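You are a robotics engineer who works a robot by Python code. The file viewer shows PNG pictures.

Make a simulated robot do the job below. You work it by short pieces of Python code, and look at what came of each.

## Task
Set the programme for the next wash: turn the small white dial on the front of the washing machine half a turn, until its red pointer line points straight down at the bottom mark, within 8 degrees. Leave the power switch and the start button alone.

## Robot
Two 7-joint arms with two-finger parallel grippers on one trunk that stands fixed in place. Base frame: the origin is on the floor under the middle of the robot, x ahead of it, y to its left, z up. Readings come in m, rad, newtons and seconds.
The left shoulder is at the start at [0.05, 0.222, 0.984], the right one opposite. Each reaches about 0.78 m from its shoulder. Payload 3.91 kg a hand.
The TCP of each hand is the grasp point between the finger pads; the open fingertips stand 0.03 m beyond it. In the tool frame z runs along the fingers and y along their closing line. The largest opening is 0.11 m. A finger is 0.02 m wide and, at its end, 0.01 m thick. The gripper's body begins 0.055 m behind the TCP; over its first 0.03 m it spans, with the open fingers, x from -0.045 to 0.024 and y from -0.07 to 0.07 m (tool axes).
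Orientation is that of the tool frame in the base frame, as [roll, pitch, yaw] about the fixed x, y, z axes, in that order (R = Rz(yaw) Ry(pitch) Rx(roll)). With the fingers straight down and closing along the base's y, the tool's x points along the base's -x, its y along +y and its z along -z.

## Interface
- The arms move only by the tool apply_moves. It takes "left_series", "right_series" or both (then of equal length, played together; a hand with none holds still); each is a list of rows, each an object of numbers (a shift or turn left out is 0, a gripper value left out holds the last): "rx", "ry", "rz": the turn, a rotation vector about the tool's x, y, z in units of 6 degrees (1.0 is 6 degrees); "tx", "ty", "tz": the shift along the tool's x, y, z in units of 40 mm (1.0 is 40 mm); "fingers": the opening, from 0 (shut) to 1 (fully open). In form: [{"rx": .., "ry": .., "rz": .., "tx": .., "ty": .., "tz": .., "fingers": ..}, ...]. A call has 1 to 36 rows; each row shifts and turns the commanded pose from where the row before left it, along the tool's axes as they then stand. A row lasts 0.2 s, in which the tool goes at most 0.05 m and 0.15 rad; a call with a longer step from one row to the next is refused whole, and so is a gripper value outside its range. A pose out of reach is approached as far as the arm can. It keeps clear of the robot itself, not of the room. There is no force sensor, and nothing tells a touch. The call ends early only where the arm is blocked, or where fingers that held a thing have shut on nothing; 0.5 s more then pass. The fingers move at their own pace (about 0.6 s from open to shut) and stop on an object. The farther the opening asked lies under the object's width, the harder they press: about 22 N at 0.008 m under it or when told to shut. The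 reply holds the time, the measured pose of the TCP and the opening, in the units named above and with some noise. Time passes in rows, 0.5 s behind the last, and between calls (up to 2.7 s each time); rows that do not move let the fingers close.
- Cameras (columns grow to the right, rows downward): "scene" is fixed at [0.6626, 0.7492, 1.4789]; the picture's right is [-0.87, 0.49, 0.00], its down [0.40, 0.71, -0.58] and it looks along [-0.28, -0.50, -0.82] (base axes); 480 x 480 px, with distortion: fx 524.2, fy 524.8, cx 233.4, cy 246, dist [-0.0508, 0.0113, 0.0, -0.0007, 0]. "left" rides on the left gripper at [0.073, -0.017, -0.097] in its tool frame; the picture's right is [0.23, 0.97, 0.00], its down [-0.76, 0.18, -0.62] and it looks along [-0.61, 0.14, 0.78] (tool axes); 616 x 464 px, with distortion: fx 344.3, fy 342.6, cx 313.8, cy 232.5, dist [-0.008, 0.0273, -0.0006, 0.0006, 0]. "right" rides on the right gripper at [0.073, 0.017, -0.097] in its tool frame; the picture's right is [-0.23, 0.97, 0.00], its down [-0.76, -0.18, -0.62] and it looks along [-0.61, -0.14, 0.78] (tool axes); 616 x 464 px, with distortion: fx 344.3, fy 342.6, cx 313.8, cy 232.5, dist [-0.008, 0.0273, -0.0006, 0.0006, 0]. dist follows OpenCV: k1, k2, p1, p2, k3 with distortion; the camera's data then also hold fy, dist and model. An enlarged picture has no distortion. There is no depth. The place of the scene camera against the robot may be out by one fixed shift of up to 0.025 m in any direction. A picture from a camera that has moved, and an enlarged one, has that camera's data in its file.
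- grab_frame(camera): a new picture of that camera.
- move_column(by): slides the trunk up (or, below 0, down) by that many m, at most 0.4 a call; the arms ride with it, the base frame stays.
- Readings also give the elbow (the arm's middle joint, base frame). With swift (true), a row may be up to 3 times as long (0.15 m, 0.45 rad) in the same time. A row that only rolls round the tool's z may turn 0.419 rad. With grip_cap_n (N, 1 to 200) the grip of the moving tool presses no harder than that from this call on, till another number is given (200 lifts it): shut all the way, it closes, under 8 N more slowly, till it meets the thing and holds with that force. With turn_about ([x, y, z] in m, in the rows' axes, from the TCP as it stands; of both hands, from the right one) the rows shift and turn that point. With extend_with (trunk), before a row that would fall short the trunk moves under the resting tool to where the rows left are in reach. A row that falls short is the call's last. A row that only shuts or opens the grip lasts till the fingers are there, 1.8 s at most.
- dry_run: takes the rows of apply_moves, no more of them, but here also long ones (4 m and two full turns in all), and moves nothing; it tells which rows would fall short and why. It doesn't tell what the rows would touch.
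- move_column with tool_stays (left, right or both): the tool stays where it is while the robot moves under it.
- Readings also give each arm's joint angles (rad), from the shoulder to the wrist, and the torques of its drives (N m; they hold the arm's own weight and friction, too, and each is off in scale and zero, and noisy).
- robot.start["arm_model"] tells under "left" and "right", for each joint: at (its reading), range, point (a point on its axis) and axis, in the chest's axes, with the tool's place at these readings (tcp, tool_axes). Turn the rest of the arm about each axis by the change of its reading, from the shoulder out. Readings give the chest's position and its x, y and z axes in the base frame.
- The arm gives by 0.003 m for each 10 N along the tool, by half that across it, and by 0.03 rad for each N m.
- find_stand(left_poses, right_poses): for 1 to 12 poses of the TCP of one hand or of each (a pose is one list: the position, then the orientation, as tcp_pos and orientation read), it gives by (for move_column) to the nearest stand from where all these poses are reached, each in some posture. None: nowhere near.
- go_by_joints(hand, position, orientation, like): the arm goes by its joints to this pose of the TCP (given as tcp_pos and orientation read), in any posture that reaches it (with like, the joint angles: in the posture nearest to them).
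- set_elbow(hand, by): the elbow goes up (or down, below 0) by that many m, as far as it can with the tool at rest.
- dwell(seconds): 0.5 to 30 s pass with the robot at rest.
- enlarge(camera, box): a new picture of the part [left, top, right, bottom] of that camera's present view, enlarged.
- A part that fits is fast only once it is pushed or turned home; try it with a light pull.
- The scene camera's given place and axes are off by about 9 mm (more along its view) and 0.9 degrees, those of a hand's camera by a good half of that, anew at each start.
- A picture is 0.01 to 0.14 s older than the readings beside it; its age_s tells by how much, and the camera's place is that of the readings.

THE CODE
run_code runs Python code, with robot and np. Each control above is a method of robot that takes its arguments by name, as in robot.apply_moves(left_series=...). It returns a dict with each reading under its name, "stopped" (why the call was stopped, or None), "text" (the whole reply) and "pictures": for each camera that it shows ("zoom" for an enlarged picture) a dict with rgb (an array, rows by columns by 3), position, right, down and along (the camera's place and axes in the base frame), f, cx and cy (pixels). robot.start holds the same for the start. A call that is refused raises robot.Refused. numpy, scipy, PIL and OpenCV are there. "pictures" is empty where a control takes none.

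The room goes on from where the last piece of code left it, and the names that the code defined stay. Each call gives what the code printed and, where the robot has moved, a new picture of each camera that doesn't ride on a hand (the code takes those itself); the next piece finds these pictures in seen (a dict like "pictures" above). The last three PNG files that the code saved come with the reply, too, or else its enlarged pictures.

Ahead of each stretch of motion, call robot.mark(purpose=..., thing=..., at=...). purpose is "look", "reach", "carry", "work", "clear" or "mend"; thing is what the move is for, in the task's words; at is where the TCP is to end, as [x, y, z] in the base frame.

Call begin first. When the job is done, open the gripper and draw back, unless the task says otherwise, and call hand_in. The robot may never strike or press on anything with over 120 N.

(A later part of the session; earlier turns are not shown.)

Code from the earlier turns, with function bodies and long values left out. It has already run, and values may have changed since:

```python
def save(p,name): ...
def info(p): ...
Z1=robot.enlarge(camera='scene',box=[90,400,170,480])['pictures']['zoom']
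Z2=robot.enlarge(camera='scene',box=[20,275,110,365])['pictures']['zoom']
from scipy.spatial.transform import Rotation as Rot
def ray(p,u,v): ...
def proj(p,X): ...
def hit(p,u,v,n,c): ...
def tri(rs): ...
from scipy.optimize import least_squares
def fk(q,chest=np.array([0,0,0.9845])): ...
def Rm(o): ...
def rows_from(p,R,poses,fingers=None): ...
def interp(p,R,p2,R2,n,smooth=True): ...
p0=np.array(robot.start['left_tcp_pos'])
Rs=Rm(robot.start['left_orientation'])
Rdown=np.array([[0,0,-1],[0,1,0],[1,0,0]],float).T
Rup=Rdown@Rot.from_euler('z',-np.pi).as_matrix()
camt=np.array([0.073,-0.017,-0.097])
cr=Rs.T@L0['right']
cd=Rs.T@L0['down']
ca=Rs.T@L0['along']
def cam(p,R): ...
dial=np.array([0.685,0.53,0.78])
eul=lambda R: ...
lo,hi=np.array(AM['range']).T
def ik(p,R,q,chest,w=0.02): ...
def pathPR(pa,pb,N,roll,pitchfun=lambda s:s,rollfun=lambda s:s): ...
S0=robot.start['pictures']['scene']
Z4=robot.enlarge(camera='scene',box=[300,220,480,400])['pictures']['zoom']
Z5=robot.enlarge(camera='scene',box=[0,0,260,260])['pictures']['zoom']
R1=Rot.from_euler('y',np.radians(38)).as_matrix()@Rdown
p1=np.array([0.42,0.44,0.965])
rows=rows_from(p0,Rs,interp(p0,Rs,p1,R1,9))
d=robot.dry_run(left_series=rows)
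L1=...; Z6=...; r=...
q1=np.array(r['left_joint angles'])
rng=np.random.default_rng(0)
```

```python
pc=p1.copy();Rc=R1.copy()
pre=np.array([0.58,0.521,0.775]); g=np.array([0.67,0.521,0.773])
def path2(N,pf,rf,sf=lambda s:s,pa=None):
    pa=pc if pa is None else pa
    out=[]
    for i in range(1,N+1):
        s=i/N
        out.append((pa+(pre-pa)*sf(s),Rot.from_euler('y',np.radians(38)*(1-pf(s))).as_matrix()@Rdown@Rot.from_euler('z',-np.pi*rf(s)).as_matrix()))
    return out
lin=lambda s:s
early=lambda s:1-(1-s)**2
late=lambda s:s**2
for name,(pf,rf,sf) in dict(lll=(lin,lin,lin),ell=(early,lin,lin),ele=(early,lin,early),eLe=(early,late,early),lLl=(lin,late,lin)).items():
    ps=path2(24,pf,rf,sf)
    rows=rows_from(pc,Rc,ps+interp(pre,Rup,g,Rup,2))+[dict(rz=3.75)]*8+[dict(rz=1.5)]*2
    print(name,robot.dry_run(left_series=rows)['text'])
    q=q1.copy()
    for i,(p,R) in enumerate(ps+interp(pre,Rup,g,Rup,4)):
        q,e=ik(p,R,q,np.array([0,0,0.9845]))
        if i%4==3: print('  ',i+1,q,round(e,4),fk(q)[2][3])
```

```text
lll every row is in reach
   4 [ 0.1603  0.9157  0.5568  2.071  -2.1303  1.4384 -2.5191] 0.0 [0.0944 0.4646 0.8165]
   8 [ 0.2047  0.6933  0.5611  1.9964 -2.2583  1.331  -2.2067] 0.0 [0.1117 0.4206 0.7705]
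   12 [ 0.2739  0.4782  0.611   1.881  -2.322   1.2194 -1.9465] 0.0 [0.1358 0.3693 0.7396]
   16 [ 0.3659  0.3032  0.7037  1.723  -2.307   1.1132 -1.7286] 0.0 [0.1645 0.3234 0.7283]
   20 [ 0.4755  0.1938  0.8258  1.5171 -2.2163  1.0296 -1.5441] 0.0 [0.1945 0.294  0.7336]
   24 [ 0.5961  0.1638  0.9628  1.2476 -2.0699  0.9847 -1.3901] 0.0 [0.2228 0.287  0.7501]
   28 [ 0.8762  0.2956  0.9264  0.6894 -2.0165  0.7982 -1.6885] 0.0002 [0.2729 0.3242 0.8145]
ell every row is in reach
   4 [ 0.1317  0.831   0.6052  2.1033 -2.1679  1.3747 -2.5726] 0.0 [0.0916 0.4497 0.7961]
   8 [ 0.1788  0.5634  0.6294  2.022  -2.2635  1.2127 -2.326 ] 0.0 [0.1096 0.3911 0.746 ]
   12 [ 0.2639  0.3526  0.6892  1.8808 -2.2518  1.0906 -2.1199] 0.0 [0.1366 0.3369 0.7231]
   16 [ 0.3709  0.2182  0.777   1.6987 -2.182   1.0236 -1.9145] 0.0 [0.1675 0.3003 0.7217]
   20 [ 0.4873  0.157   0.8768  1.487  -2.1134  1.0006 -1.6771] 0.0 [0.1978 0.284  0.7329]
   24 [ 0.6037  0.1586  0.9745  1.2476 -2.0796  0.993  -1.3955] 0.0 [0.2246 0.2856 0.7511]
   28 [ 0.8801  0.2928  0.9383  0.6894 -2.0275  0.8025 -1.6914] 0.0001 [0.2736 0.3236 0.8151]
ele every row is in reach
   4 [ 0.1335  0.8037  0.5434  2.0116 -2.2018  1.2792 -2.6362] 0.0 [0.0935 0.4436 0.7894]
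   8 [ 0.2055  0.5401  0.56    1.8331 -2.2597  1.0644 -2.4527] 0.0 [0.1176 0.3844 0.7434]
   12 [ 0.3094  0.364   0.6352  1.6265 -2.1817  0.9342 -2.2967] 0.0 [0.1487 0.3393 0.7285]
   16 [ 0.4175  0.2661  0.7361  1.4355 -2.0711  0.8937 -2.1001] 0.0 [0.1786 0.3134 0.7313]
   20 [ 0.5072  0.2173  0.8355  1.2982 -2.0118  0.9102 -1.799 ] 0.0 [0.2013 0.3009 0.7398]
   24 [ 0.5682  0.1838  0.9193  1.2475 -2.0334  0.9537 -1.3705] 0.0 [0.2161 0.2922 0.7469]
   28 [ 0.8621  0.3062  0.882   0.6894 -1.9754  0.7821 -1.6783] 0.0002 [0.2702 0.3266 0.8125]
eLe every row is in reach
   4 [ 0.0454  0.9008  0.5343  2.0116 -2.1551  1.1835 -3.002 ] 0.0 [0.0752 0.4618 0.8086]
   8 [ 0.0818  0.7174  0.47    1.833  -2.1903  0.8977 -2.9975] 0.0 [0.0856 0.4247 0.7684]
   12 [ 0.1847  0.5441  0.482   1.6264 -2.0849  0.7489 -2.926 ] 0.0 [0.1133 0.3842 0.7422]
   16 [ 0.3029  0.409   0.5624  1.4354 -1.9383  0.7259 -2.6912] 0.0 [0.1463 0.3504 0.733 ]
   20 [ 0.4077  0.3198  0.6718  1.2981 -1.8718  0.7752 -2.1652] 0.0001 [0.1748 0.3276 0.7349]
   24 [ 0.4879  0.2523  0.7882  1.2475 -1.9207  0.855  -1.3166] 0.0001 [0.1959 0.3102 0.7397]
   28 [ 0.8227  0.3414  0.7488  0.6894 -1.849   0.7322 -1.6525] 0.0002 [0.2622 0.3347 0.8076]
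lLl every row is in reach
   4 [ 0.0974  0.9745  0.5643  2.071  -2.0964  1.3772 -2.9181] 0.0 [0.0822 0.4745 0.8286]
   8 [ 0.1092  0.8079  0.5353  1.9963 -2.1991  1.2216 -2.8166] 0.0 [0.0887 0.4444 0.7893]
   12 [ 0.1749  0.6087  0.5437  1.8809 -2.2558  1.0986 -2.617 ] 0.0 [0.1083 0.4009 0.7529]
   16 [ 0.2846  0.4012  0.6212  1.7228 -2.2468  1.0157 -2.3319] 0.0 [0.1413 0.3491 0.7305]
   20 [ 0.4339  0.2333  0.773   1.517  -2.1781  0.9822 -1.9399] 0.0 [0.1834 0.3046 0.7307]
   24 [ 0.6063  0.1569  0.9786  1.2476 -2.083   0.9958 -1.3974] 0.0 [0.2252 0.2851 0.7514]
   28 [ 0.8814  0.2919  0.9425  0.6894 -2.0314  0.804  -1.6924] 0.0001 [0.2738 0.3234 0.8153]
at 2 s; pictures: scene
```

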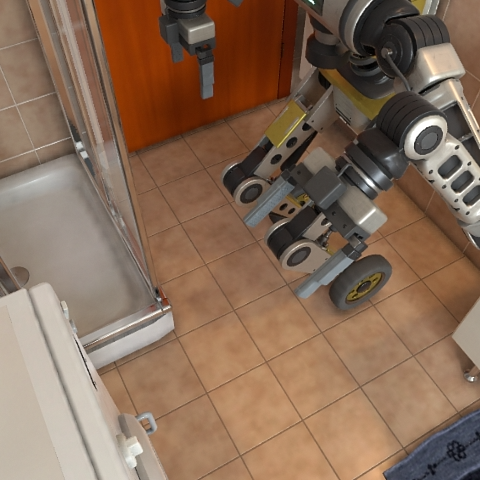

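```python
def ik_e(p,R,q,ez):
    def f(x):
        P,Q,pts=fk(x)
        return np.r_[(P-p)*10,Rot.from_matrix(R.T@Q).as_rotvec()*3,(pts[3][2]-ez)*1,0.001*(x-q)]
    s=least_squares(f,np.clip(q,lo+1e-4,hi-1e-4),bounds=(lo,hi)); return s.x,np.linalg.norm(s.fun[:7])
pre=np.array([0.585,0.521,0.773])
for ez in (0.85,0.87,0.89,0.91,0.93):
    q,e=ik_e(pre,Rup,np.array([0.6,1.2,-0.9,1.25,-2,-0.4,0.2]),ez); print(ez,q,round(e,4))
    for p,R in interp(pre,Rup,g,Rup,6): q,e=ik(p,R,q,np.array([0,0,0.9845]))
    print('    at grasp',q,fk(q)[2][3])
qC,_=ik_e(pre,Rup,np.array([0.6,1.2,-0.9,1.25,-2,-0.4,0.2]),0.88)
for s in np.linspace(0,1,11):
    P,Q,pts=fk(q1+(qC-q1)*s); print(round(s,1),P,Q[:,2],pts[3])
```

```text
0.85 [ 0.3649  1.0737 -0.5141  1.2193 -2.3206 -0.2575  0.3301] 0.0
    at grasp [ 0.8986  0.855  -0.9936  0.6887 -2.5808 -0.3852  0.6695] [0.2195 0.4357 0.8635]
0.87 [ 0.473   1.141  -0.7323  1.2194 -2.0386 -0.3278  0.1606] 0.0
    at grasp [ 0.9545  0.8747 -1.1537  0.6887 -2.3836 -0.4113  0.5825] [0.2219 0.4388 0.8726]
0.89 [ 0.6328  1.1944 -1.      1.2194 -1.8402 -0.407   0.0755] 0.0
    at grasp [ 1.0133  0.8879 -1.3116  0.6888 -2.2116 -0.4419  0.5167] [0.2248 0.4408 0.8815]
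0.91 [ 0.8508  1.2276 -1.3265  1.2194 -1.6855 -0.4915  0.0376] 0.0
    at grasp [ 1.0941  0.8958 -1.5204  0.6888 -2.0118 -0.4874  0.4558] [0.2295 0.442  0.8928]
0.93 [ 1.1105  1.2327 -1.6987  1.2194 -1.5529 -0.5808  0.0292] 0.0
    at grasp [ 1.2033  0.8896 -1.8011  0.6888 -1.7776 -0.5547  0.4104] [0.2374 0.4411 0.9074]
0.0 [0.4196 0.442  0.9647] [ 0.7852  0.0028 -0.6192] [0.0838 0.495  0.8687]
0.1 [0.4576 0.4362 0.9527] [ 0.821  -0.0672 -0.5669] [0.09   0.4945 0.8695]
0.2 [0.492  0.4331 0.9376] [ 0.8524 -0.116  -0.5099] [0.0958 0.4939 0.8703]
0.3 [0.5224 0.4331 0.9194] [ 0.8812 -0.1434 -0.4504] [0.1013 0.4933 0.8712]
0.4 [0.5482 0.4367 0.8986] [ 0.9083 -0.1508 -0.3901] [0.1064 0.4927 0.8722]
0.5 [0.5688 0.4439 0.8759] [ 0.9335 -0.141  -0.3298] [0.1111 0.4921 0.8733]
0.6 [0.5839 0.4545 0.8523] [ 0.9559 -0.1179 -0.269 ] [0.1154 0.4916 0.8744]
0.7 [0.593  0.4683 0.8289] [ 0.9746 -0.0863 -0.2069] [0.1193 0.4911 0.8756]
0.8 [0.5961 0.4846 0.8071] [ 0.9885 -0.0521 -0.1419] [0.1228 0.4907 0.877 ]
0.9 [0.5933 0.5025 0.7881] [ 0.9971 -0.0212 -0.0731] [0.126  0.4904 0.8784]
1.0 [0.585 0.521 0.773] [1. 0. 0.] [0.1287 0.4903 0.88  ]
at 2 s; pictures: none, as the robot has not moved
```

```python
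qC,_=ik_e(pre,Rup,np.array([0.6,1.2,-0.9,1.25,-2,-0.4,0.2]),0.885)
o=eul(Rup); print(o,np.abs(Rm(o)-Rup).max())
robot.mark(purpose='reach',thing='small white dial',at=pre.tolist())
r=robot.go_by_joints(hand='left',position=pre.tolist(),orientation=o,like=qC.tolist()); print(r['text'])
gf=robot.grab_frame(camera='left'); L2=gf['pictures']['left']; save(L2,'l2.png'); print(info(L2))
dial=np.array([0.695,0.521,0.773])
def zoom_at(P,X,w=160,camera='left'):
    u,v=proj(P,X); h=w*3//4
    l=int(np.clip(u-w/2,0,616-w)); t=int(np.clip(v-h/2,0,464-h))
    return robot.enlarge(camera=camera,box=[l,t,l+w,t+h])['pictures']['zoom']
Z7=zoom_at(L2,dial); save(Z7,'z7.png'); print(info(Z7))
```

```text
[3.141592653589793, -1.5707963267948963, 0.0] 2.220446049250313e-16
clock: 6.1
left_tcp_pos: [0.5847, 0.5212, 0.7734]
left_orientation: [2.956, -1.567, 0.189]
left_gripper_width: 0.11
left_joint angles: [0.583, 1.182, -0.918, 1.223, -1.876, -0.379, 0.08]
left_joint torques: [8.62, 6.8, 7.53, 1.68, 0.11, -1.12, 0.03]
left_elbow: [0.1283, 0.4916, 0.884]
right_tcp_pos: [0.3411, -0.0003, 0.9153]
right_orientation: [3.14, -0.001, 3.142]
right_gripper_width: 0.1097
right_joint angles: [1.866, 0.284, -1.47, 1.845, -1.246, 1.667, -1.552]
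right_joint torques: [11.03, -0.44, 5.85, -2.35, -0.02, 0.02, -0.06]
right_elbow: [0.3267, -0.2868, 1.0717]
trunk travel left (down, up): [-0.226, 0.256]
chest position: [0.0001, -0.0003, 0.9848]
chest axes: [[1.0, 0.0, 0.0], [0.0, 1.0, 0.0001], [0.0, -0.0001, 1.0]]
{'position': array([0.4878, 0.5363, 0.8463]), 'right': array([ 0.0029, -0.9738,  0.2276]), 'down': array([-0.6238, -0.1796, -0.7607]), 'along': array([ 0.7815, -0.1398, -0.608 ]), 'f': 344.3, 'cx': 313.8, 'cy': 232.5, 'fy': 342.6, 'dist': array([-0.008 ,  0.0273, -0.0006,  0.0006,  0.    ]), 'model': 'radial', 'age_s': 0.027}
{'position': array([0.4878, 0.5363, 0.8463]), 'right': array([ 0.0029, -0.9738,  0.2276]), 'down': array([-0.6238, -0.1796, -0.7607]), 'along': array([ 0.7815, -0.1398, -0.608 ]), 'f': 1320.5, 'cx': 319.0, 'cy': 679.7, 'age_s': 0.027}
at 6 s; pictures: scene, l2.png, z7.png
```

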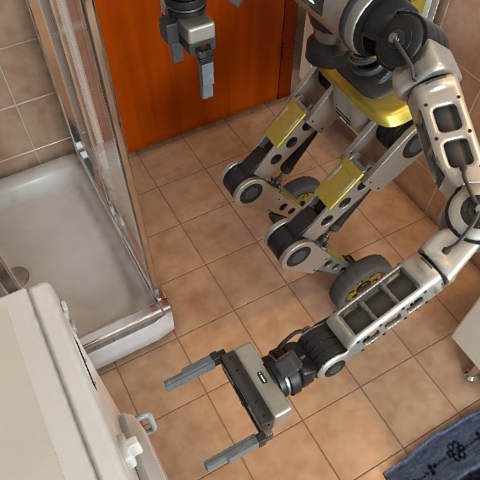

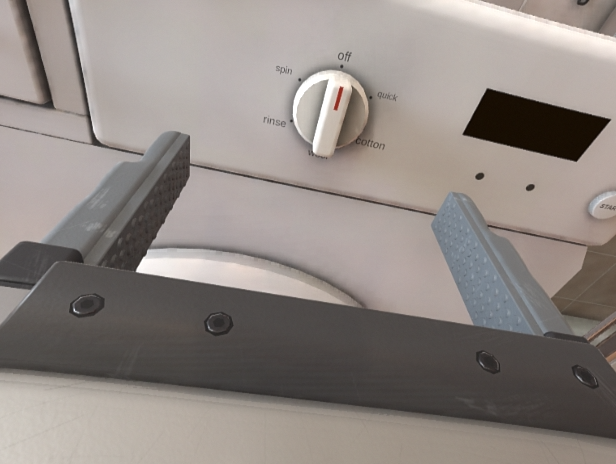

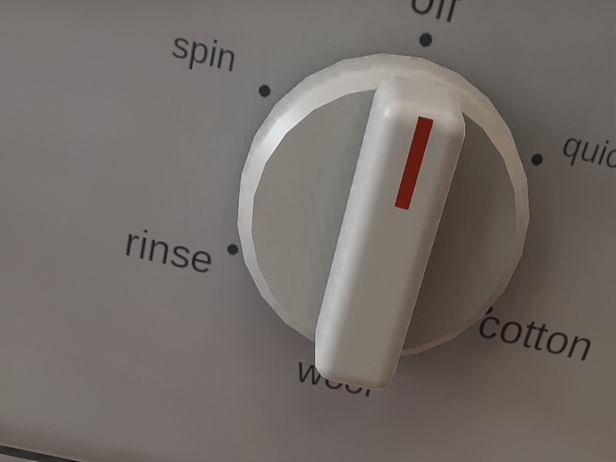

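```python
r2=r
F1=robot.enlarge(camera='left',box=[120,115,224,193])['pictures']['zoom']; save(F1,'f1.png')
F2=robot.enlarge(camera='left',box=[405,175,509,253])['pictures']['zoom']; save(F2,'f2.png')
S2=robot.enlarge(camera='scene',box=[110,360,230,480])['pictures']['zoom']; save(S2,'s2.png')
p2=np.array(r['left_tcp_pos']);R2=Rm(r['left_orientation'])
for sy in (-1,1):
    for sx in (1,-1):
        X=p2+R2@np.array([0.01*sx,0.055*sy,0.03]); print(sy,sx,proj(F1 if sy<0 else F2,X),proj(S2,X))
for k,(a,b) in dict(off=((225,346.5),(425.5,39.5)),quick=((145,271.5),(537,159.5)),spin=((323,316),(264.5,91)),redtop=((261,289),(425,118)),redbot=((270,234),(401.5,208))).items():
    print(k,tri([ray(Z6,*a),ray(Z7,*b)]))
```

```text
-1 1 [328.9581 106.4134] [359.5844 350.3267]
-1 -1 [333.5211 371.0338] [362.8941 365.8149]
1 1 [210.7939  81.1567] [215.8344  67.4804]
1 -1 [ 96.5523 294.8106] [222.0736  88.0625]
off (array([0.6835, 0.5136, 0.8081]), [np.float64(0.001884168163112519), np.float64(0.0018841681631124932)])
quick (array([0.6842, 0.4931, 0.796 ]), [np.float64(0.0014748326572607512), np.float64(0.0014748326572608223)])
spin (array([0.6801, 0.5337, 0.7975]), [np.float64(0.0019368622461578733), np.float64(0.0019368622461579529)])
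redtop (array([0.6601, 0.5138, 0.8041]), [np.float64(0.0016938354534853026), np.float64(0.001693835453485526)])
redbot (array([0.6593, 0.5136, 0.7928]), [np.float64(0.0014914143438385734), np.float64(0.001491414343838707)])
at 6 s; pictures: f1.png, f2.png, s2.png
```

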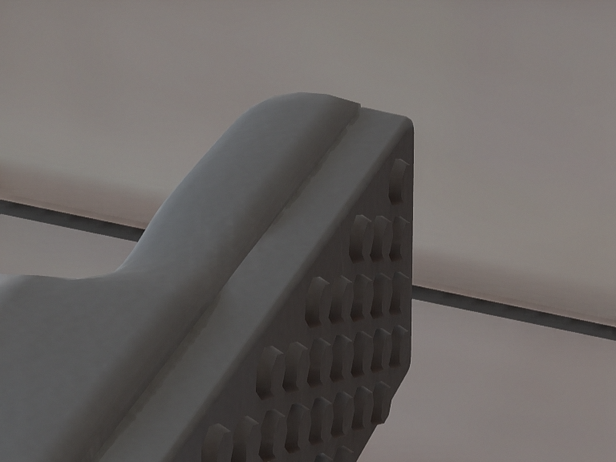

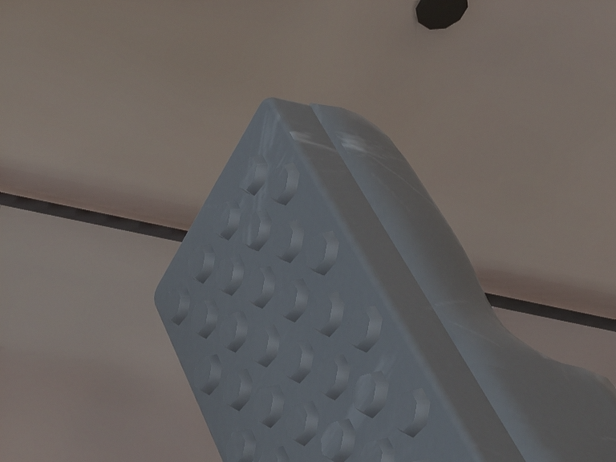

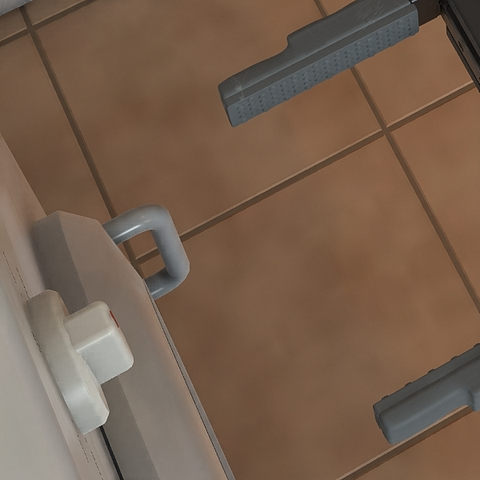

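```python
p1m=np.array([0.4191,0.4412,0.964]);R1m=Rm([3.14,0.903,-3.139])
def toolR(P):
    A=np.array([P['right'],P['down'],P['along']]).T; B=np.array([cr,cd,ca]).T
    U,_,Vt=np.linalg.svd(A@B.T); return U@Vt
def fixH(P,x):
    R=toolR(P); Q=dict(P); D=R@Rot.from_rotvec(x[3:6]).as_matrix()@R.T
    Q['position']=P['position']+R@x[0:3]
    for k in('right','down','along'): Q[k]=D@P[k]
    return Q
def fixS(P,x):
    Q=dict(P); D=Rot.from_rotvec(x[9:12]).as_matrix(); Q['position']=P['position']+x[6:9]
    for k in('right','down','along'): Q[k]=D@P[k]
    return Q
# x: 0-5 hand cam, 6-11 scene cam, 12-14 centre, 15 yaw, 16 tilt, 17 dot radius, 18 bar height, 19,20 red ends, 21 tip z, 22 half width, 23.. panel pts
def panel(x,right,up,out):
    Rp=Rot.from_euler('zy',[x[15],x[16]]).as_matrix()
    return x[12:15]+Rp@np.array([-out,-right,up])
dot=lambda x,a: panel(x,x[17]*np.sin(np.radians(a)),x[17]*np.cos(np.radians(a)),0)
extra=[((226,53),(577,162)),((299,71),(462,135)),((295,96),(487,88)),((221,78),(611,119)),((245.5,35.5),(530,187.5)),((280,44.5),(480,176))]
more=[]
def res(x):
    o=[]
    def add(P,X,uv,s): o.extend((proj(P,X)-uv)/s)
    z6,z7,f1,f2,l1,l2=[fixH(P,x) for P in (Z6,Z7,F1,F2,L1,L2)]; z1,s2=fixS(Z1,x),fixS(S2,x)
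    for a,uv in ((0,(225,346.5)),(60,(145,271.5)),(120,(165,164.5)),(300,(323,316))): add(z6,dot(x,a),uv,2)
    for a,uv in ((0,(425.5,39.5)),(60,(537,159.5)),(240,(232.5,249.5)),(300,(264.5,91))): add(z7,dot(x,a),uv,2)
    T=panel(x,0,x[19],x[18]);B=panel(x,0,x[20],x[18])
    add(z6,T,(261,289),2);add(z6,B,(270,234),2);add(z7,T,(425,118),2);add(z7,B,(401.5,208),2)
    add(z1,T,(294,250),3);add(z1,B,(283,228),3)
    tip=lambda sx,sy: p2+R2@np.array([x[22]*sx,0.055*sy,x[21]])
    add(f1,tip(1,-1),(414,119),5);add(f1,tip(-1,-1),(412,368),5);add(f2,tip(1,1),(267,95),5);add(f2,tip(-1,1),(152,297),5)
    add(s2,tip(1,1),(223,103),2);add(s2,tip(-1,1),(233,127),2);add(s2,tip(1,-1),(373,406),2);add(s2,tip(-1,-1),(376,422),3)
    for i,(a,b) in enumerate(extra):
        X=panel(x,x[23+2*i],x[24+2*i],0); add(l1,X,a,1);add(l2,X,b,1.5)
    for fn in more: fn(x,add)
    o.extend(x[0:3]/0.004);o.extend(x[3:6]/0.007);o.extend(x[6:9]/0.015);o.extend(x[9:12]/0.012)
    o.extend([x[15]/0.02,x[16]/0.02,(x[21]-0.03)/0.001,(x[22]-0.01)/0.001])
    return np.array(o)
x0=np.r_[np.zeros(12),0.69,0.52,0.78,0,0,0.025,0.023,0.018,0.007,0.03,0.01,[0.1,0]*6]
s=least_squares(res,x0,x_scale=0.01); xs=s.x; sd=np.sqrt(np.diag(np.linalg.inv(s.jac.T@s.jac)))
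for n,sl in (('hand',slice(0,6)),('scene',slice(6,12)),('C',slice(12,17)),('geom',slice(17,23))): print(n,xs[sl],sd[sl])
print(np.round(s.fun,1))
z1=fixS(Z1,xs); z7=fixH(Z7,xs)
zt=xs[14]+0.021
for n,uv in dict(barbase=(235,287),barbase2=(268,336),barfront=(294,255),barfront2=(318,305)).items(): print(n,hit(z1,*uv,[0,0,1],zt))
for n,uv in dict(disc_back=(243,411),disc_front=(276,393),db2=(158,212),df2=(191,196)).items(): print(n,hit(z1,*uv,[0,0,1],xs[14]))
for uv in((345,240),(432,240)): print(hit(z7,*uv,[1,0,0],xs[12]-xs[18]+0.002))
```

```text
hand [-0.0003 -0.0065 -0.0008 -0.0069  0.0011 -0.0064] [0.0005 0.0005 0.0011 0.0016 0.0021 0.0028]
scene [-0.0057 -0.0271 -0.014   0.0099 -0.0001  0.0068] [0.0068 0.006  0.0055 0.0093 0.0097 0.0049]
C [ 0.6985  0.5154  0.7782 -0.0031  0.0042] [0.0016 0.0002 0.0005 0.0058 0.0147]
geom [0.0251 0.0231 0.02   0.0079 0.0302 0.0096] [0.0002 0.0011 0.0006 0.0006 0.0009 0.0002]
[-0.  -0.   0.4 -0.1  0.1  0.4 -0.6 -0.1  0.  -0.1 -0.1  0.1 -0.4  0.2
 -0.3 -0.2  0.  -0.4  0.4  0.2  0.5  0.8  0.2 -0.8 -3.5 -6.2  3.   6.1
  0.   0.  -0.4  0.7 -0.3 -0.6 -0.1 -0.4  1.2  1.7 -0.9 -0.7  0.2 -0.2
  0.1 -0.9 -0.1 -0.2 -0.1 -0.3  0.1  0.1  0.1  0.1 -0.2  0.2 -0.1  0.1
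  0.3  0.2  0.2  0.3  0.2 -0.1  0.2 -0.1  0.   0.1  0.   0.1 -0.1 -1.6
 -0.2 -1.   0.2 -0.9 -0.4 -1.8 -0.9  0.8 -0.   0.6 -0.2  0.2  0.2 -0.4]
barbase [0.6887 0.5213 0.7992]
barbase2 [0.6864 0.5337 0.7992]
barfront [0.6754 0.5213 0.7992]
barfront2 [0.675  0.533  0.7992]
disc_back [0.6978 0.5391 0.7782]
disc_front [0.6903 0.5391 0.7782]
db2 [0.6984 0.4923 0.7782]
df2 [0.6908 0.4926 0.7782]
[0.6774 0.5219 0.7789]
[0.6774 0.5096 0.7819]
at 6 s; pictures: none, as the robot has not moved
```

```python
def res2(x):
    o=res(x); o[24:28]*=0.2; return o
s=least_squares(res2,xs,x_scale=0.01); xs=s.x; print(xs[:23])
C=xs[12:15].copy()
p3=np.array([0.635,C[1],C[2]])
ps=interp(pre,Rup,p3,Rup,4)
rows=rows_from(pre,Rup,ps,fingers=[0.8,0.6,0.42,0.3])
chk=rows+[dict(tz=0.024/0.04)]+[dict(rz=2.0)]*15+[dict(rz=1.0)]
d=robot.dry_run(left_series=chk); print(d['text'])
if 'every row' in d['text']:
    robot.mark(purpose='reach',thing='small white dial',at=[0.657,float(C[1]),float(C[2])])
    r3=robot.apply_moves(left_series=rows); print(r3['text'])
    L3=robot.grab_frame(camera='left')['pictures']['left']; save(L3,'l3.png')
    Z8=zoom_at(fixH(L3,xs),C+[-0.008,0,0],w=200); save(Z8,'z8.png')
    S3=robot.enlarge(camera='scene',box=[105,390,195,480])['pictures']['zoom']; save(S3,'s3.png')
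    for a in range(0,360,60): print(a,proj(fixH(Z8,xs),dot(xs,a)))
    print([proj(fixH(Z8,xs),panel(xs,0,xs[k],xs[18])) for k in (19,20)])
```

```text
[-0.0002 -0.0062 -0.0009 -0.0052  0.0006 -0.0056 -0.0056 -0.0184 -0.0214
 -0.0045  0.0011  0.0085  0.7     0.5153  0.7776 -0.0037  0.0007  0.0253
  0.023   0.0203  0.0078  0.0301  0.0096]
every row is in reach
clock: 7.3
left_tcp_pos: [0.6347, 0.5148, 0.7755]
left_orientation: [-3.013, -1.568, -0.127]
left_gripper_width: 0.0325
left_joint angles: [0.808, 1.033, -1.059, 0.997, -2.08, -0.347, 0.272]
left_joint torques: [10.68, 5.62, 6.96, 1.77, 0.16, -1.09, 0.04]
left_elbow: [0.1768, 0.4661, 0.8755]
right_tcp_pos: [0.3411, -0.0002, 0.9155]
right_orientation: [3.14, -0.001, 3.142]
right_gripper_width: 0.1097
right_joint angles: [1.868, 0.283, -1.47, 1.845, -1.246, 1.667, -1.552]
right_joint torques: [10.6, -0.06, 5.88, -2.18, -0.08, 0.02, -0.06]
right_elbow: [0.3267, -0.2868, 1.0717]
left joints allow a turn about the tool's z of: [3.665, -2.793]
trunk travel left (down, up): [-0.226, 0.256]
chest position: [0.0001, -0.0002, 0.9849]
chest axes: [[1.0, 0.0, 0.0001], [0.0, 1.0, 0.0], [-0.0001, 0.0, 1.0]]
0 [349.8752  58.8615]
60 [459.2221 169.7197]
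120 [411.0929 304.577 ]
180 [273.5091 340.0619]
240 [165.034  251.7326]
300 [192.0395 106.7357]
[array([348.7946, 147.5373]), array([325.1741, 230.2839])]
at 7 s; pictures: scene, l3.png, z8.png, s3.png
```

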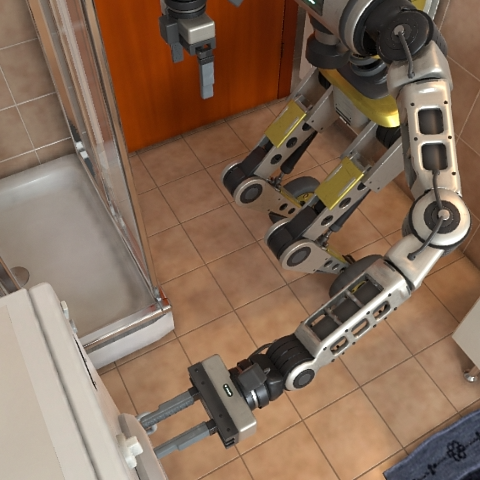

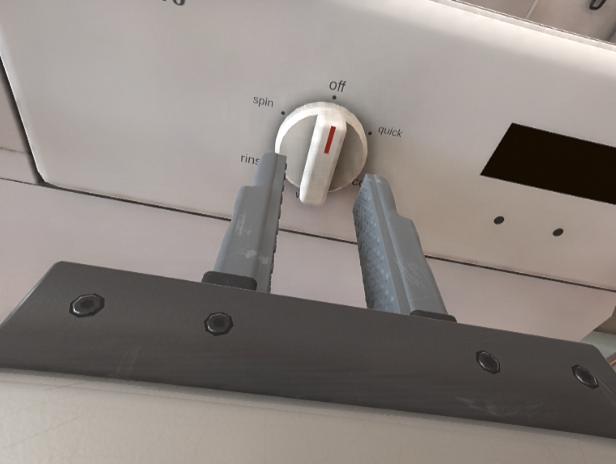

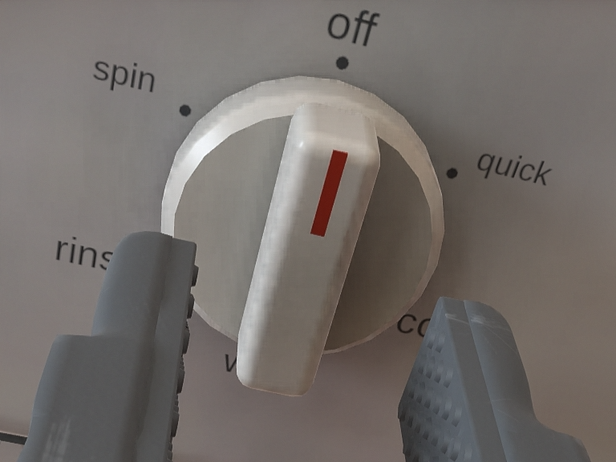

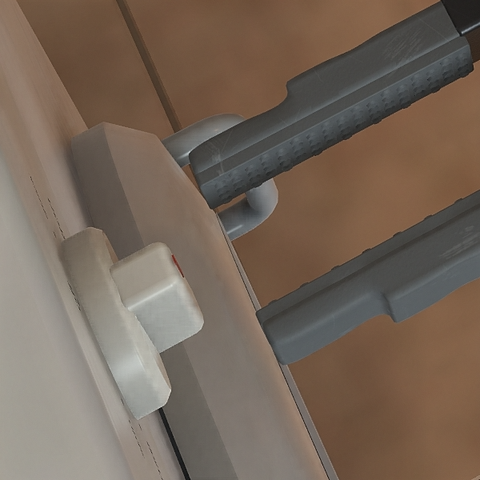

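```python
reads=[robot.grab_frame(camera='left') for _ in range(5)]
print(reads[0].keys())
for g_ in reads: print(g_['pictures']['left']['position'],g_['pictures']['left']['along'],g_.get('left_tcp_pos'))
p3m=np.array(r3['left_tcp_pos']);R3m=Rm(r3['left_orientation'])
print(R3m, Z8['position'],p3m+R3m@camt, fk(np.array(r3['left_joint angles']))[0], fk(np.array(r2['left_joint angles']))[0],p2)
def m3(x,add):
    z8=fixH(Z8,x); s3=fixS(S3,x)
    for a,uv in ((0,(342.5,62.5)),(60,(452,173)),(300,(185,110.5))): add(z8,dot(x,a),uv,1.5)
    add(z8,panel(x,0,x[19],x[18]),(340,151.5),1.5);add(z8,panel(x,0,x[20],x[18]),(317,235),1.5)
    tip=lambda sx,sy: p3m+R3m@np.array([x[22]*sx,0.01625*sy,x[21]])
    add(z8,tip(1,-1),(197,242),3);add(z8,tip(1,1),(439,295),3);add(z8,tip(-1,1),(398,412),4)
    add(s3,tip(1,1),(195,176),3);add(s3,tip(-1,1),(210,209),3);add(s3,tip(1,-1),(256,312),3)
more[:]=[m3]
s=least_squares(res2,xs,x_scale=0.01); x3=s.x; print(x3[:23]); print(np.round(s.fun,1))
z1=fixS(Z1,x3); zt=x3[14]+0.021
for n,uv in dict(barbase=(235,287),barbase2=(268,336),barfront=(294,255),barfront2=(318,305)).items(): print(n,hit(z1,*uv,[0,0,1],zt))
for n,uv in dict(disc_back=(243,411),disc_front=(276,393),db2=(158,212),df2=(191,196)).items(): print(n,hit(z1,*uv,[0,0,1],x3[14]))
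print('dial centre in tool frame',R3m.T@(x3[12:15]+[-0.016,0,0]-p3m))
```

```text
dict_keys(['stopped', 'text', 'taken', 'pictures'])
[0.5366 0.5316 0.8492] [ 0.7817 -0.14   -0.6078] None
[0.5366 0.5316 0.8492] [ 0.7817 -0.14   -0.6078] None
[0.5366 0.5316 0.8492] [ 0.7817 -0.14   -0.6078] None
[0.5366 0.5316 0.8492] [ 0.7817 -0.14   -0.6078] None
[0.5366 0.5316 0.8492] [ 0.7817 -0.14   -0.6078] None
[[ 0.0028  0.0016  1.    ]
 [-0.0004 -1.      0.0016]
 [ 1.     -0.0004 -0.0028]] [0.5366 0.5316 0.8492] [0.5379 0.5316 0.8488] [0.6351 0.5145 0.7765] [0.5853 0.521  0.7736] [0.5847 0.5212 0.7734]
[ 0.0007 -0.0049  0.0014 -0.0018 -0.0038 -0.0038 -0.0008 -0.0207 -0.0164
  0.0008  0.0046  0.0109  0.7027  0.5152  0.7771 -0.0051 -0.0035  0.0253
  0.0235  0.0206  0.008   0.0323  0.0098]
[ 0.5 -0.2  0.8 -0.3  0.5  0.1  0.1 -0.2 -1.7  1.  -1.7  0.7 -1.3  0.4
 -1.6  0.7  0.4  0.   1.  -0.4 -1.6  1.1 -2.2  0.9 -1.  -1.3  0.3  1.3
 -2.2 -0.3 -2.3  1.1 -2.  -0.8 -2.1 -0.   2.1  1.   0.  -0.9  0.5 -1.1
  0.3 -1.2 -0.1 -0.2 -0.1 -0.2 -0.1  0.2 -0.1  0.1 -0.4  0.3 -0.3  0.1
  0.4  0.3  0.3  0.4  0.1 -0.1  0.1 -0.1 -0.1  0.1 -0.1  0.   1.6 -0.6
  1.6 -0.9  2.1 -1.   2.  -0.7  1.8 -1.1  3.7  1.6  0.3  0.5 -0.1 -0.4
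  0.3  3.4 -1.   0.2 -2.2 -1.5  0.2 -1.2  0.3 -0.3 -0.5 -0.5 -0.1 -1.4
 -1.1  0.1  0.4  0.9 -0.3 -0.2  2.3 -0.2]
barbase [0.6914 0.5218 0.7981]
barbase2 [0.6891 0.5342 0.7981]
barfront [0.6781 0.5217 0.7981]
barfront2 [0.6776 0.5334 0.7981]
disc_back [0.7003 0.5395 0.7771]
disc_front [0.6929 0.5395 0.7771]
db2 [0.7011 0.4926 0.7771]
df2 [0.6935 0.4928 0.7771]
dial centre in tool frame [ 0.0017 -0.0003  0.052 ]
at 7 s; pictures: none, as the robot has not moved
```

```python
views={1:([L1,Z6],p1m,R1m),2:([L2,Z7,F1,F2],p2,R2),3:([L3,Z8],p3m,R3m)}
for k,(Ps,p,R) in views.items(): print(k,R.T@(Ps[0]['position']-p),Rot.from_matrix(R.T@toolR(Ps[0])).as_rotvec())
def res3(y):
    x=y[:35]
    for k,(Ps,p,R) in views.items():
        for P in Ps: P['position']=p+R@camt+y[35+3*(k-1):38+3*(k-1)]
    return np.r_[res2(x),y[35:]/0.0005]
s=least_squares(res3,np.r_[xs,np.zeros(9)],x_scale=0.01); res3(s.x); x3=s.x[:35]; print(x3[:23],s.x[35:]); print(np.round(s.fun,1))
z1=fixS(Z1,x3); zt=x3[14]+0.022
for n,uv in dict(barbase=(235,287),barbase2=(268,336),barfront=(294,255),barfront2=(318,305)).items(): print(n,hit(z1,*uv,[0,0,1],zt))
for n,uv in dict(disc_back=(243,411),disc_front=(276,393),db2=(158,212),df2=(191,196)).items(): print(n,hit(z1,*uv,[0,0,1],x3[14]))
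print('dial centre in tool frame',R3m.T@(x3[12:15]+[-0.016,0,0]-p3m))
# disc face from its rim in the close view
z8=fixH(Z8,x3)
rim=[(173,215),(176,190),(195,150),(230,124),(262,115),(412,165),(428,205),(430,240),(415,283),(385,322),(350,345)]
def fr(v): return [np.linalg.norm((hit(z8,*uv,[1,0,0],v[0])-x3[12:15])[1:])-v[1] for uv in rim]
sr=least_squares(fr,[0.69,0.022]); print('disc face',sr.x,np.round(sr.fun,4))
```

```text
1 [ 0.0723 -0.0164 -0.0969] [ 0.0034 -0.0027 -0.0012]
2 [ 0.0725 -0.0154 -0.0971] [ 0.0005 -0.0016 -0.0015]
3 [ 0.0734 -0.017  -0.0983] [ 0.001  -0.0021 -0.0013]
[ 0.0001 -0.0043 -0.0003 -0.0032 -0.0017 -0.0044 -0.0023 -0.0206 -0.0166
  0.0007  0.0048  0.0108  0.6995  0.5154  0.7776 -0.0015  0.      0.0251
  0.0231  0.0203  0.0078  0.0307  0.0098] [ 0.     -0.     -0.0003 -0.0001 -0.0002 -0.0005 -0.      0.0002  0.0003]
[ 0.  -0.3  0.5 -0.2  0.1  0.4 -0.6 -0.3  0.1  0.5 -0.1  0.2  0.2  0.2
  0.1  0.3 -0.4 -0.   0.1 -0.2  0.6  0.6  0.1  0.2 -0.8 -1.5  0.6  1.1
 -0.4 -0.9 -0.6  0.7 -0.1 -1.3 -0.4 -0.4  2.1  1.   0.  -0.9  0.5 -1.
  0.3 -1.2  0.  -0.2  0.  -0.2  0.1  0.1  0.1  0.2 -0.2  0.2 -0.1  0.1
  0.5  0.2  0.4  0.4  0.2 -0.1  0.2 -0.   0.1  0.1  0.1  0.1 -0.4 -0.6
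  0.2 -0.3 -0.9 -0.5  0.2 -0.2 -0.1 -0.3  2.3  1.9 -0.3  0.9 -0.7  0.2
  0.2  3.4 -1.   0.2 -2.3 -1.5  0.  -1.1 -0.1 -0.5 -0.2 -0.6 -0.2 -1.4
 -1.1  0.1  0.4  0.9 -0.1  0.   0.7 -0.2  0.  -0.  -0.5 -0.3 -0.4 -1.1
 -0.1  0.5  0.7]
barbase [0.6897 0.5223 0.7996]
barbase2 [0.6874 0.5346 0.7996]
barfront [0.6765 0.5222 0.7996]
barfront2 [0.676  0.5339 0.7996]
disc_back [0.6987 0.5396 0.7776]
disc_front [0.6912 0.5396 0.7776]
db2 [0.6995 0.4928 0.7776]
df2 [0.6919 0.493  0.7776]
dial centre in tool frame [ 0.0022 -0.0005  0.0488]
disc face [0.6911 0.0207] [-0.0002  0.0003  0.0009  0.0004 -0.0003 -0.0004 -0.0005 -0.0004 -0.0006
  0.      0.0007]
at 7 s; pictures: none, as the robot has not moved
```

```python
robot.mark(purpose='reach',thing='small white dial',at=[0.6575,0.5154,0.7776])
rows=[dict(tx=0.0009/0.04,ty=-0.0003/0.04,tz=0.014/0.04,fingers=0.26),dict(tx=0.0004/0.04,ty=-0.0001/0.04,tz=0.0085/0.04,fingers=0.22),dict(fingers=0.0)]
r4=robot.apply_moves(left_series=rows,grip_cap_n=18); print(r4['text'])
L4=robot.grab_frame(camera='left')['pictures']['left']; save(L4,'l4.png')
Z9=zoom_at(fixH(L4,x3),C+[-0.008,0,0],w=240); save(Z9,'z9.png')
S4=robot.enlarge(camera='scene',box=[105,390,195,480])['pictures']['zoom']; save(S4,'s4.png')
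print(robot.dry_run(left_series=[dict(rz=2.0)]*15+[dict(rz=1.0)])['text'])
```

```text
clock: 8.7
left_tcp_pos: [0.6572, 0.5157, 0.7791]
left_orientation: [2.556, -1.569, 0.585]
left_gripper_width: 0.013
left_joint angles: [0.927, 0.958, -1.175, 0.848, -2.182, -0.375, 0.408]
left_joint torques: [11.13, 4.98, 6.23, 1.11, 0.32, -0.55, 0.05]
left_elbow: [0.2023, 0.4556, 0.8795]
right_tcp_pos: [0.3408, -0.0004, 0.9156]
right_orientation: [3.14, -0.001, 3.142]
right_gripper_width: 0.1097
right_joint angles: [1.868, 0.284, -1.47, 1.845, -1.246, 1.667, -1.552]
right_joint torques: [10.67, 0.16, 5.74, -2.19, -0.11, -0.03, -0.04]
right_elbow: [0.3267, -0.2868, 1.0717]
left joints allow a turn about the tool's z of: [3.665, -2.618]
trunk travel left (down, up): [-0.226, 0.256]
chest position: [-0.0002, -0.0005, 0.9849]
chest axes: [[1.0, 0.0, 0.0004], [0.0, 1.0, 0.0004], [-0.0004, -0.0004, 1.0]]
every row is in reach
at 9 s; pictures: scene, l4.png, z9.png, s4.png
```

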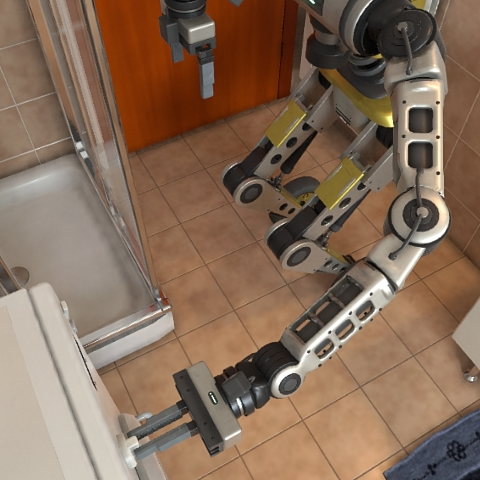

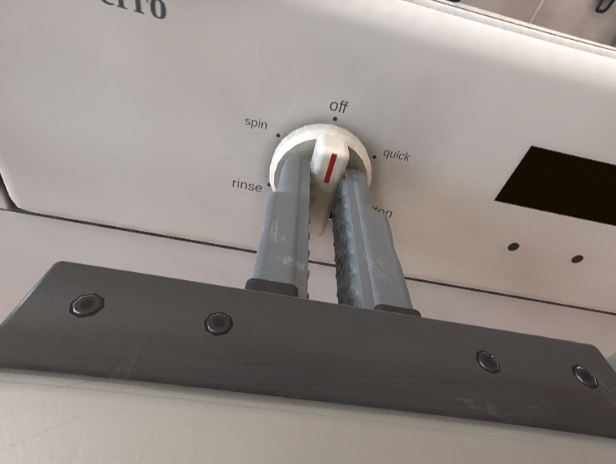

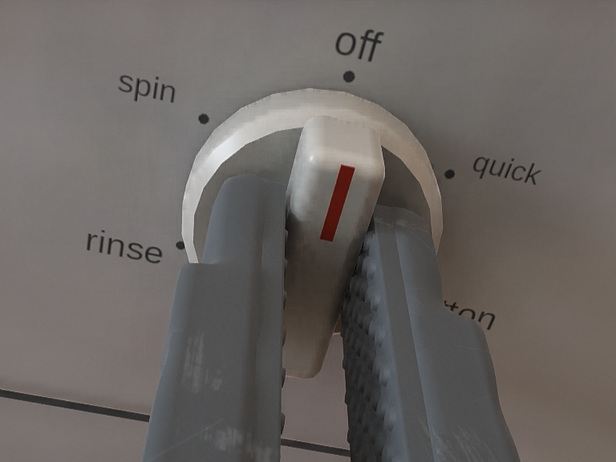

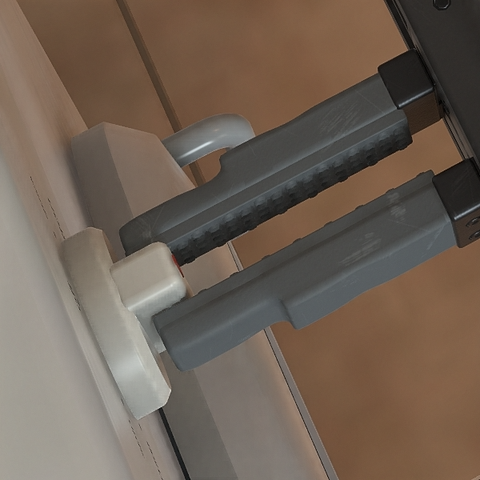

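```python
robot.mark(purpose='work',thing='small white dial',at=[0.6575,0.5154,0.7776])
r5=robot.apply_moves(left_series=[dict(rz=1.0),dict(rz=2.0),dict(rz=2.0)],turn_about=[-0.001,0,0]); print(r5['text'])
L5=robot.grab_frame(camera='left')['pictures']['left']; save(L5,'l5.png')
Z10=zoom_at(fixH(L5,x3),C+[-0.008,0,0],w=240); save(Z10,'z10.png')
def roll(r):
    R=Rm(r['left_orientation']); return np.degrees(np.arctan2(-R[1,0],R[2,0]))%360
print(roll(r5))
print(robot.dry_run(left_series=[dict(rz=2.0)]*12+[dict(rz=1.0)])['text'])
```

```text
clock: 9.8
left_tcp_pos: [0.657, 0.5148, 0.7789]
left_orientation: [-1.573, -1.045, -1.57]
left_gripper_width: 0.013
left_joint angles: [0.885, 0.948, -1.08, 0.853, -2.272, -0.349, -0.08]
left_joint torques: [11.38, 4.71, 5.22, 1.13, 0.14, -0.72, 0.14]
left_elbow: [0.2011, 0.4526, 0.8751]
right_tcp_pos: [0.341, -0.0004, 0.9155]
right_orientation: [3.14, -0.001, 3.142]
right_gripper_width: 0.1097
right_joint angles: [1.868, 0.284, -1.47, 1.845, -1.246, 1.667, -1.552]
right_joint torques: [10.74, 0.0, 5.78, -2.15, -0.11, 0.0, -0.06]
right_elbow: [0.3267, -0.2868, 1.0717]
left joints allow a turn about the tool's z of: [3.142, -3.142]
trunk travel left (down, up): [-0.226, 0.256]
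chest position: [0.0, -0.0004, 0.9849]
chest axes: [[1.0, 0.0, 0.0002], [0.0, 1.0, 0.0002], [-0.0002, -0.0002, 1.0]]
30.12590252254544
every row is in reach
at 10 s; pictures: scene, l5.png, z10.png
```

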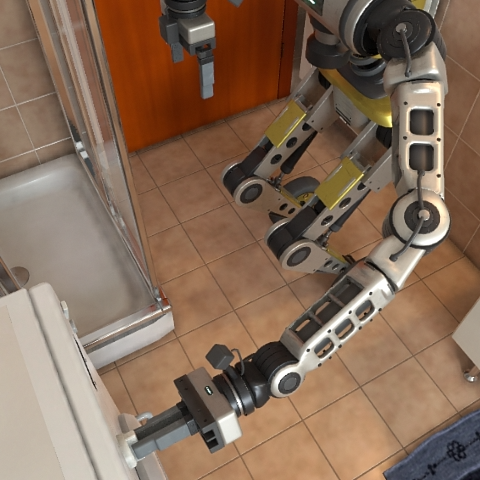

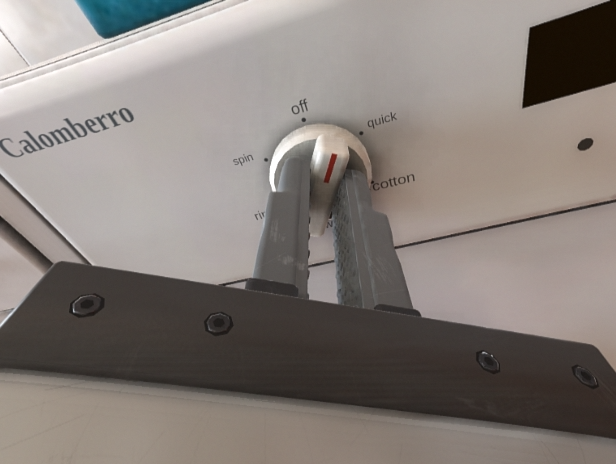

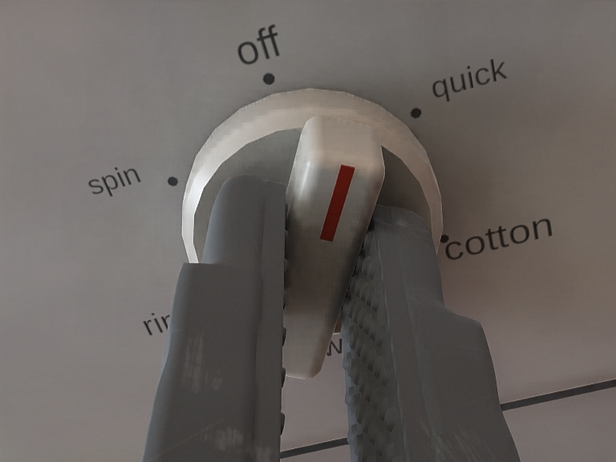

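```python
rows=[dict(rz=1.5)]+[dict(rz=2.5)]*8+[dict(rz=2.25),dict(rz=1.25)]
print(sum(x['rz'] for x in rows)*6)
robot.mark(purpose='work',thing='small white dial',at=[0.6575,0.5154,0.7776])
r6=robot.apply_moves(left_series=rows,turn_about=[-0.001,0,0]); print(r6['text'])
L6=robot.grab_frame(camera='left')['pictures']['left']; save(L6,'l6.png')
Z11=zoom_at(fixH(L6,x3),C+[-0.008,0,0],w=240); save(Z11,'z11.png')
print(roll(r6))
```

```text
150.0
clock: 12.4
left_tcp_pos: [0.6579, 0.5146, 0.7777]
left_orientation: [1.946, 1.567, 1.946]
left_gripper_width: 0.013
left_joint angles: [0.813, 0.918, -0.906, 0.846, -2.513, -0.318, -2.569]
left_joint torques: [12.17, 5.53, 6.46, 1.26, 0.19, -0.81, 0.07]
left_elbow: [0.1992, 0.4495, 0.8599]
right_tcp_pos: [0.341, -0.0004, 0.9156]
right_orientation: [3.14, -0.001, 3.142]
right_gripper_width: 0.1097
right_joint angles: [1.869, 0.283, -1.468, 1.841, -1.243, 1.669, -1.552]
right_joint torques: [10.93, -0.06, 5.63, -2.43, -0.13, -0.03, -0.03]
right_elbow: [0.3267, -0.2868, 1.0717]
left joints allow a turn about the tool's z of: [0.524, -5.76]
trunk travel left (down, up): [-0.226, 0.256]
chest position: [0.0006, -0.001, 0.9822]
chest axes: [[1.0, 0.0, 0.0002], [0.0, 1.0, 0.0002], [-0.0002, -0.0002, 1.0]]
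180.2023818722942
at 12 s; pictures: scene, l6.png, z11.png
```

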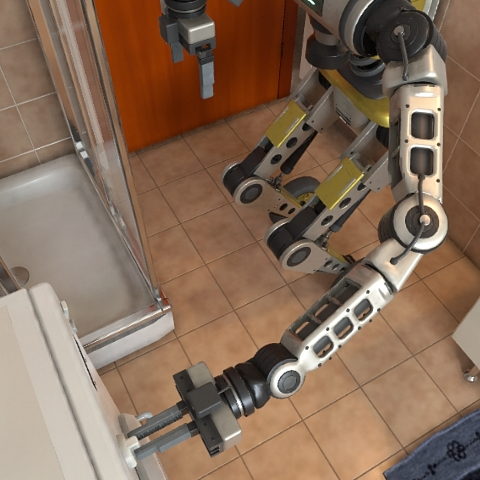

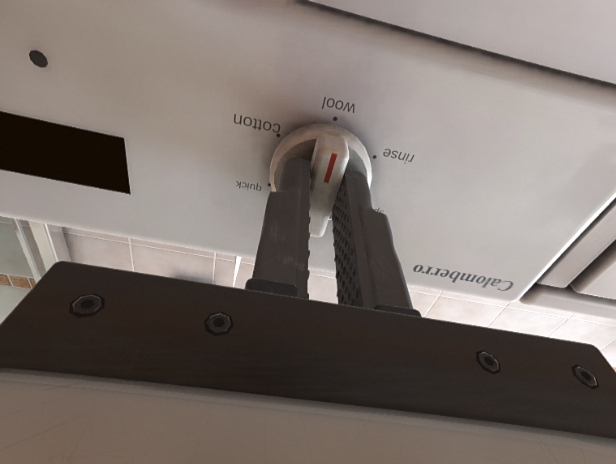

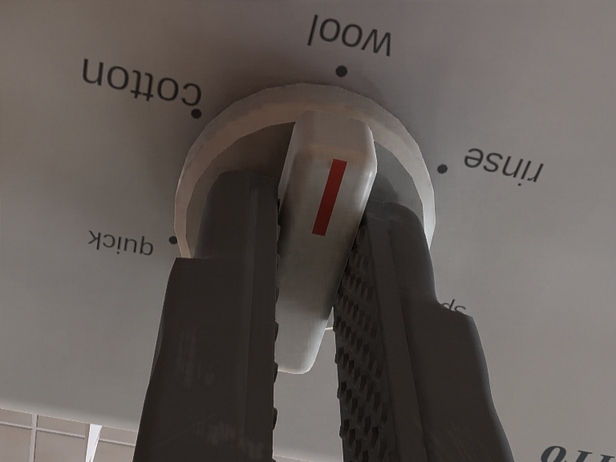

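```python
rows=[dict(fingers=0.4),dict(tz=-0.4,fingers=0.55),dict(tz=-0.9,fingers=0.8),dict(tz=-0.9,fingers=1.0),dict(tz=-0.8),dict(tz=-0.4)]
d=robot.dry_run(left_series=rows); print(d['text'])
if 'every row' in d['text']:
    robot.mark(purpose='clear',thing='small white dial',at=[0.5215,0.515,0.777])
    r7=robot.apply_moves(left_series=rows); print(r7['text'])
    L7=robot.grab_frame(camera='left')['pictures']['left']; save(L7,'l7.png')
    Z12=zoom_at(fixH(L7,x3),C+[-0.008,0,0],w=160); save(Z12,'z12.png')
    S7=robot.enlarge(camera='scene',box=[20,275,110,365])['pictures']['zoom']; save(S7,'s7.png')
```

```text
every row is in reach
clock: 14.4
left_tcp_pos: [0.5221, 0.5155, 0.7778]
left_orientation: [-3.029, 1.57, -3.026]
left_gripper_width: 0.1098
left_joint angles: [-0.126, 1.072, -0.024, 1.499, -2.344, -0.188, -2.864]
left_joint torques: [6.93, 7.41, 7.27, 2.6, -0.01, -1.31, 0.12]
left_elbow: [0.0503, 0.4813, 0.8381]
right_tcp_pos: [0.3411, -0.0002, 0.9154]
right_orientation: [3.14, -0.001, 3.142]
right_gripper_width: 0.1097
right_joint angles: [1.868, 0.283, -1.47, 1.843, -1.244, 1.667, -1.552]
right_joint torques: [11.1, -0.15, 5.66, -2.07, -0.09, -0.05, -0.06]
right_elbow: [0.3267, -0.2868, 1.0717]
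left joints allow a turn about the tool's z of: [0.524, -6.283]
trunk travel left (down, up): [-0.226, 0.256]
chest position: [0.0007, -0.0009, 0.9826]
chest axes: [[1.0, 0.0001, 0.0], [-0.0001, 1.0, 0.0], [0.0, 0.0, 1.0]]
at 14 s; pictures: scene, l7.png, z12.png, s7.png
```

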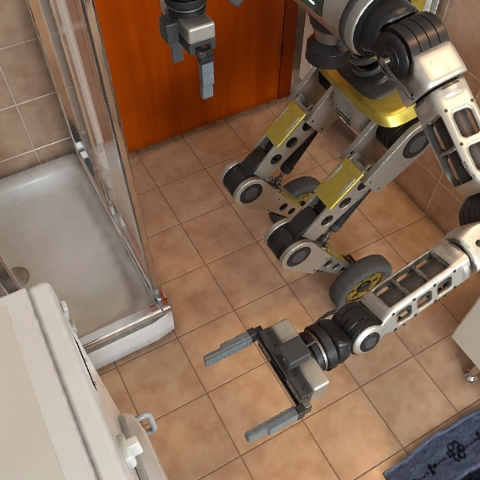

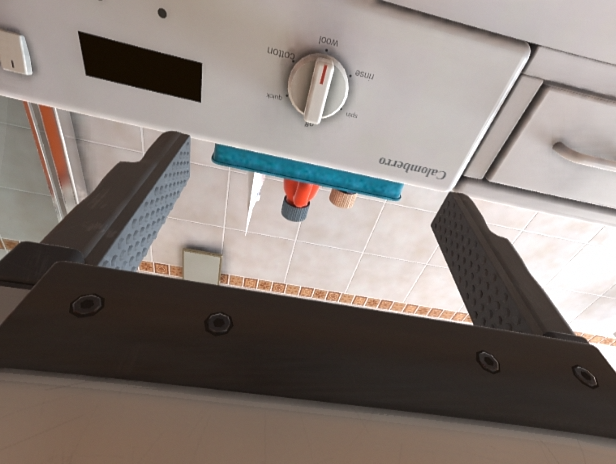

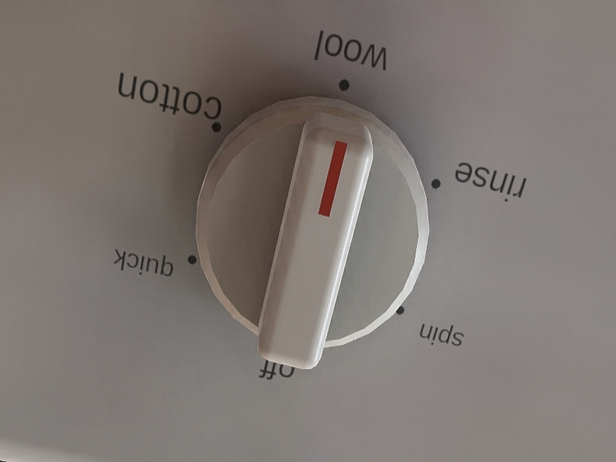

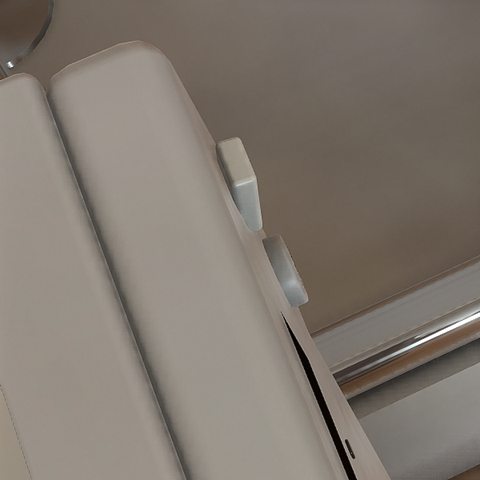

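```python
z=fixH(Z12,x3); im=np.array(Z12['rgb']).astype(float)
m=(im[...,0]>2*im[...,1])&(im[...,0]>70); vv,uu=np.nonzero(m)
P=np.array([hit(z,u,v,[1,0,0],x3[12]-x3[18]) for u,v in zip(uu,vv)])[:,1:]
d=np.linalg.svd(P-P.mean(0),full_matrices=False)[2][0]; d*=np.sign(d@(P.mean(0)-x3[13:15]))
print(len(P),P.mean(0)-x3[13:15],'pointer, deg clockwise from up',np.degrees(np.arctan2(-d[0],d[1]))%360)
D={k:hit(z,*uv,[1,0,0],x3[12]) for k,uv in dict(wool=(344,85),cotton=(216.5,127.5),rinse=(435.5,184),quick=(192,259.5),spin=(400,310.5)).items()}
c=(D['cotton']+D['spin']+D['rinse']+D['quick'])/4; w=D['wool']-c
print('mark',np.degrees(np.arctan2(-w[1],w[2]))%360,c)
```

```text
800 [ 0.0004 -0.0144] pointer, deg clockwise from up 180.46006616607616
mark 179.9016238937549 [0.6995 0.5159 0.7775]
at 14 s; pictures: none, as the robot has not moved
```

Request:
hand_in()

```text
Handed in.
```

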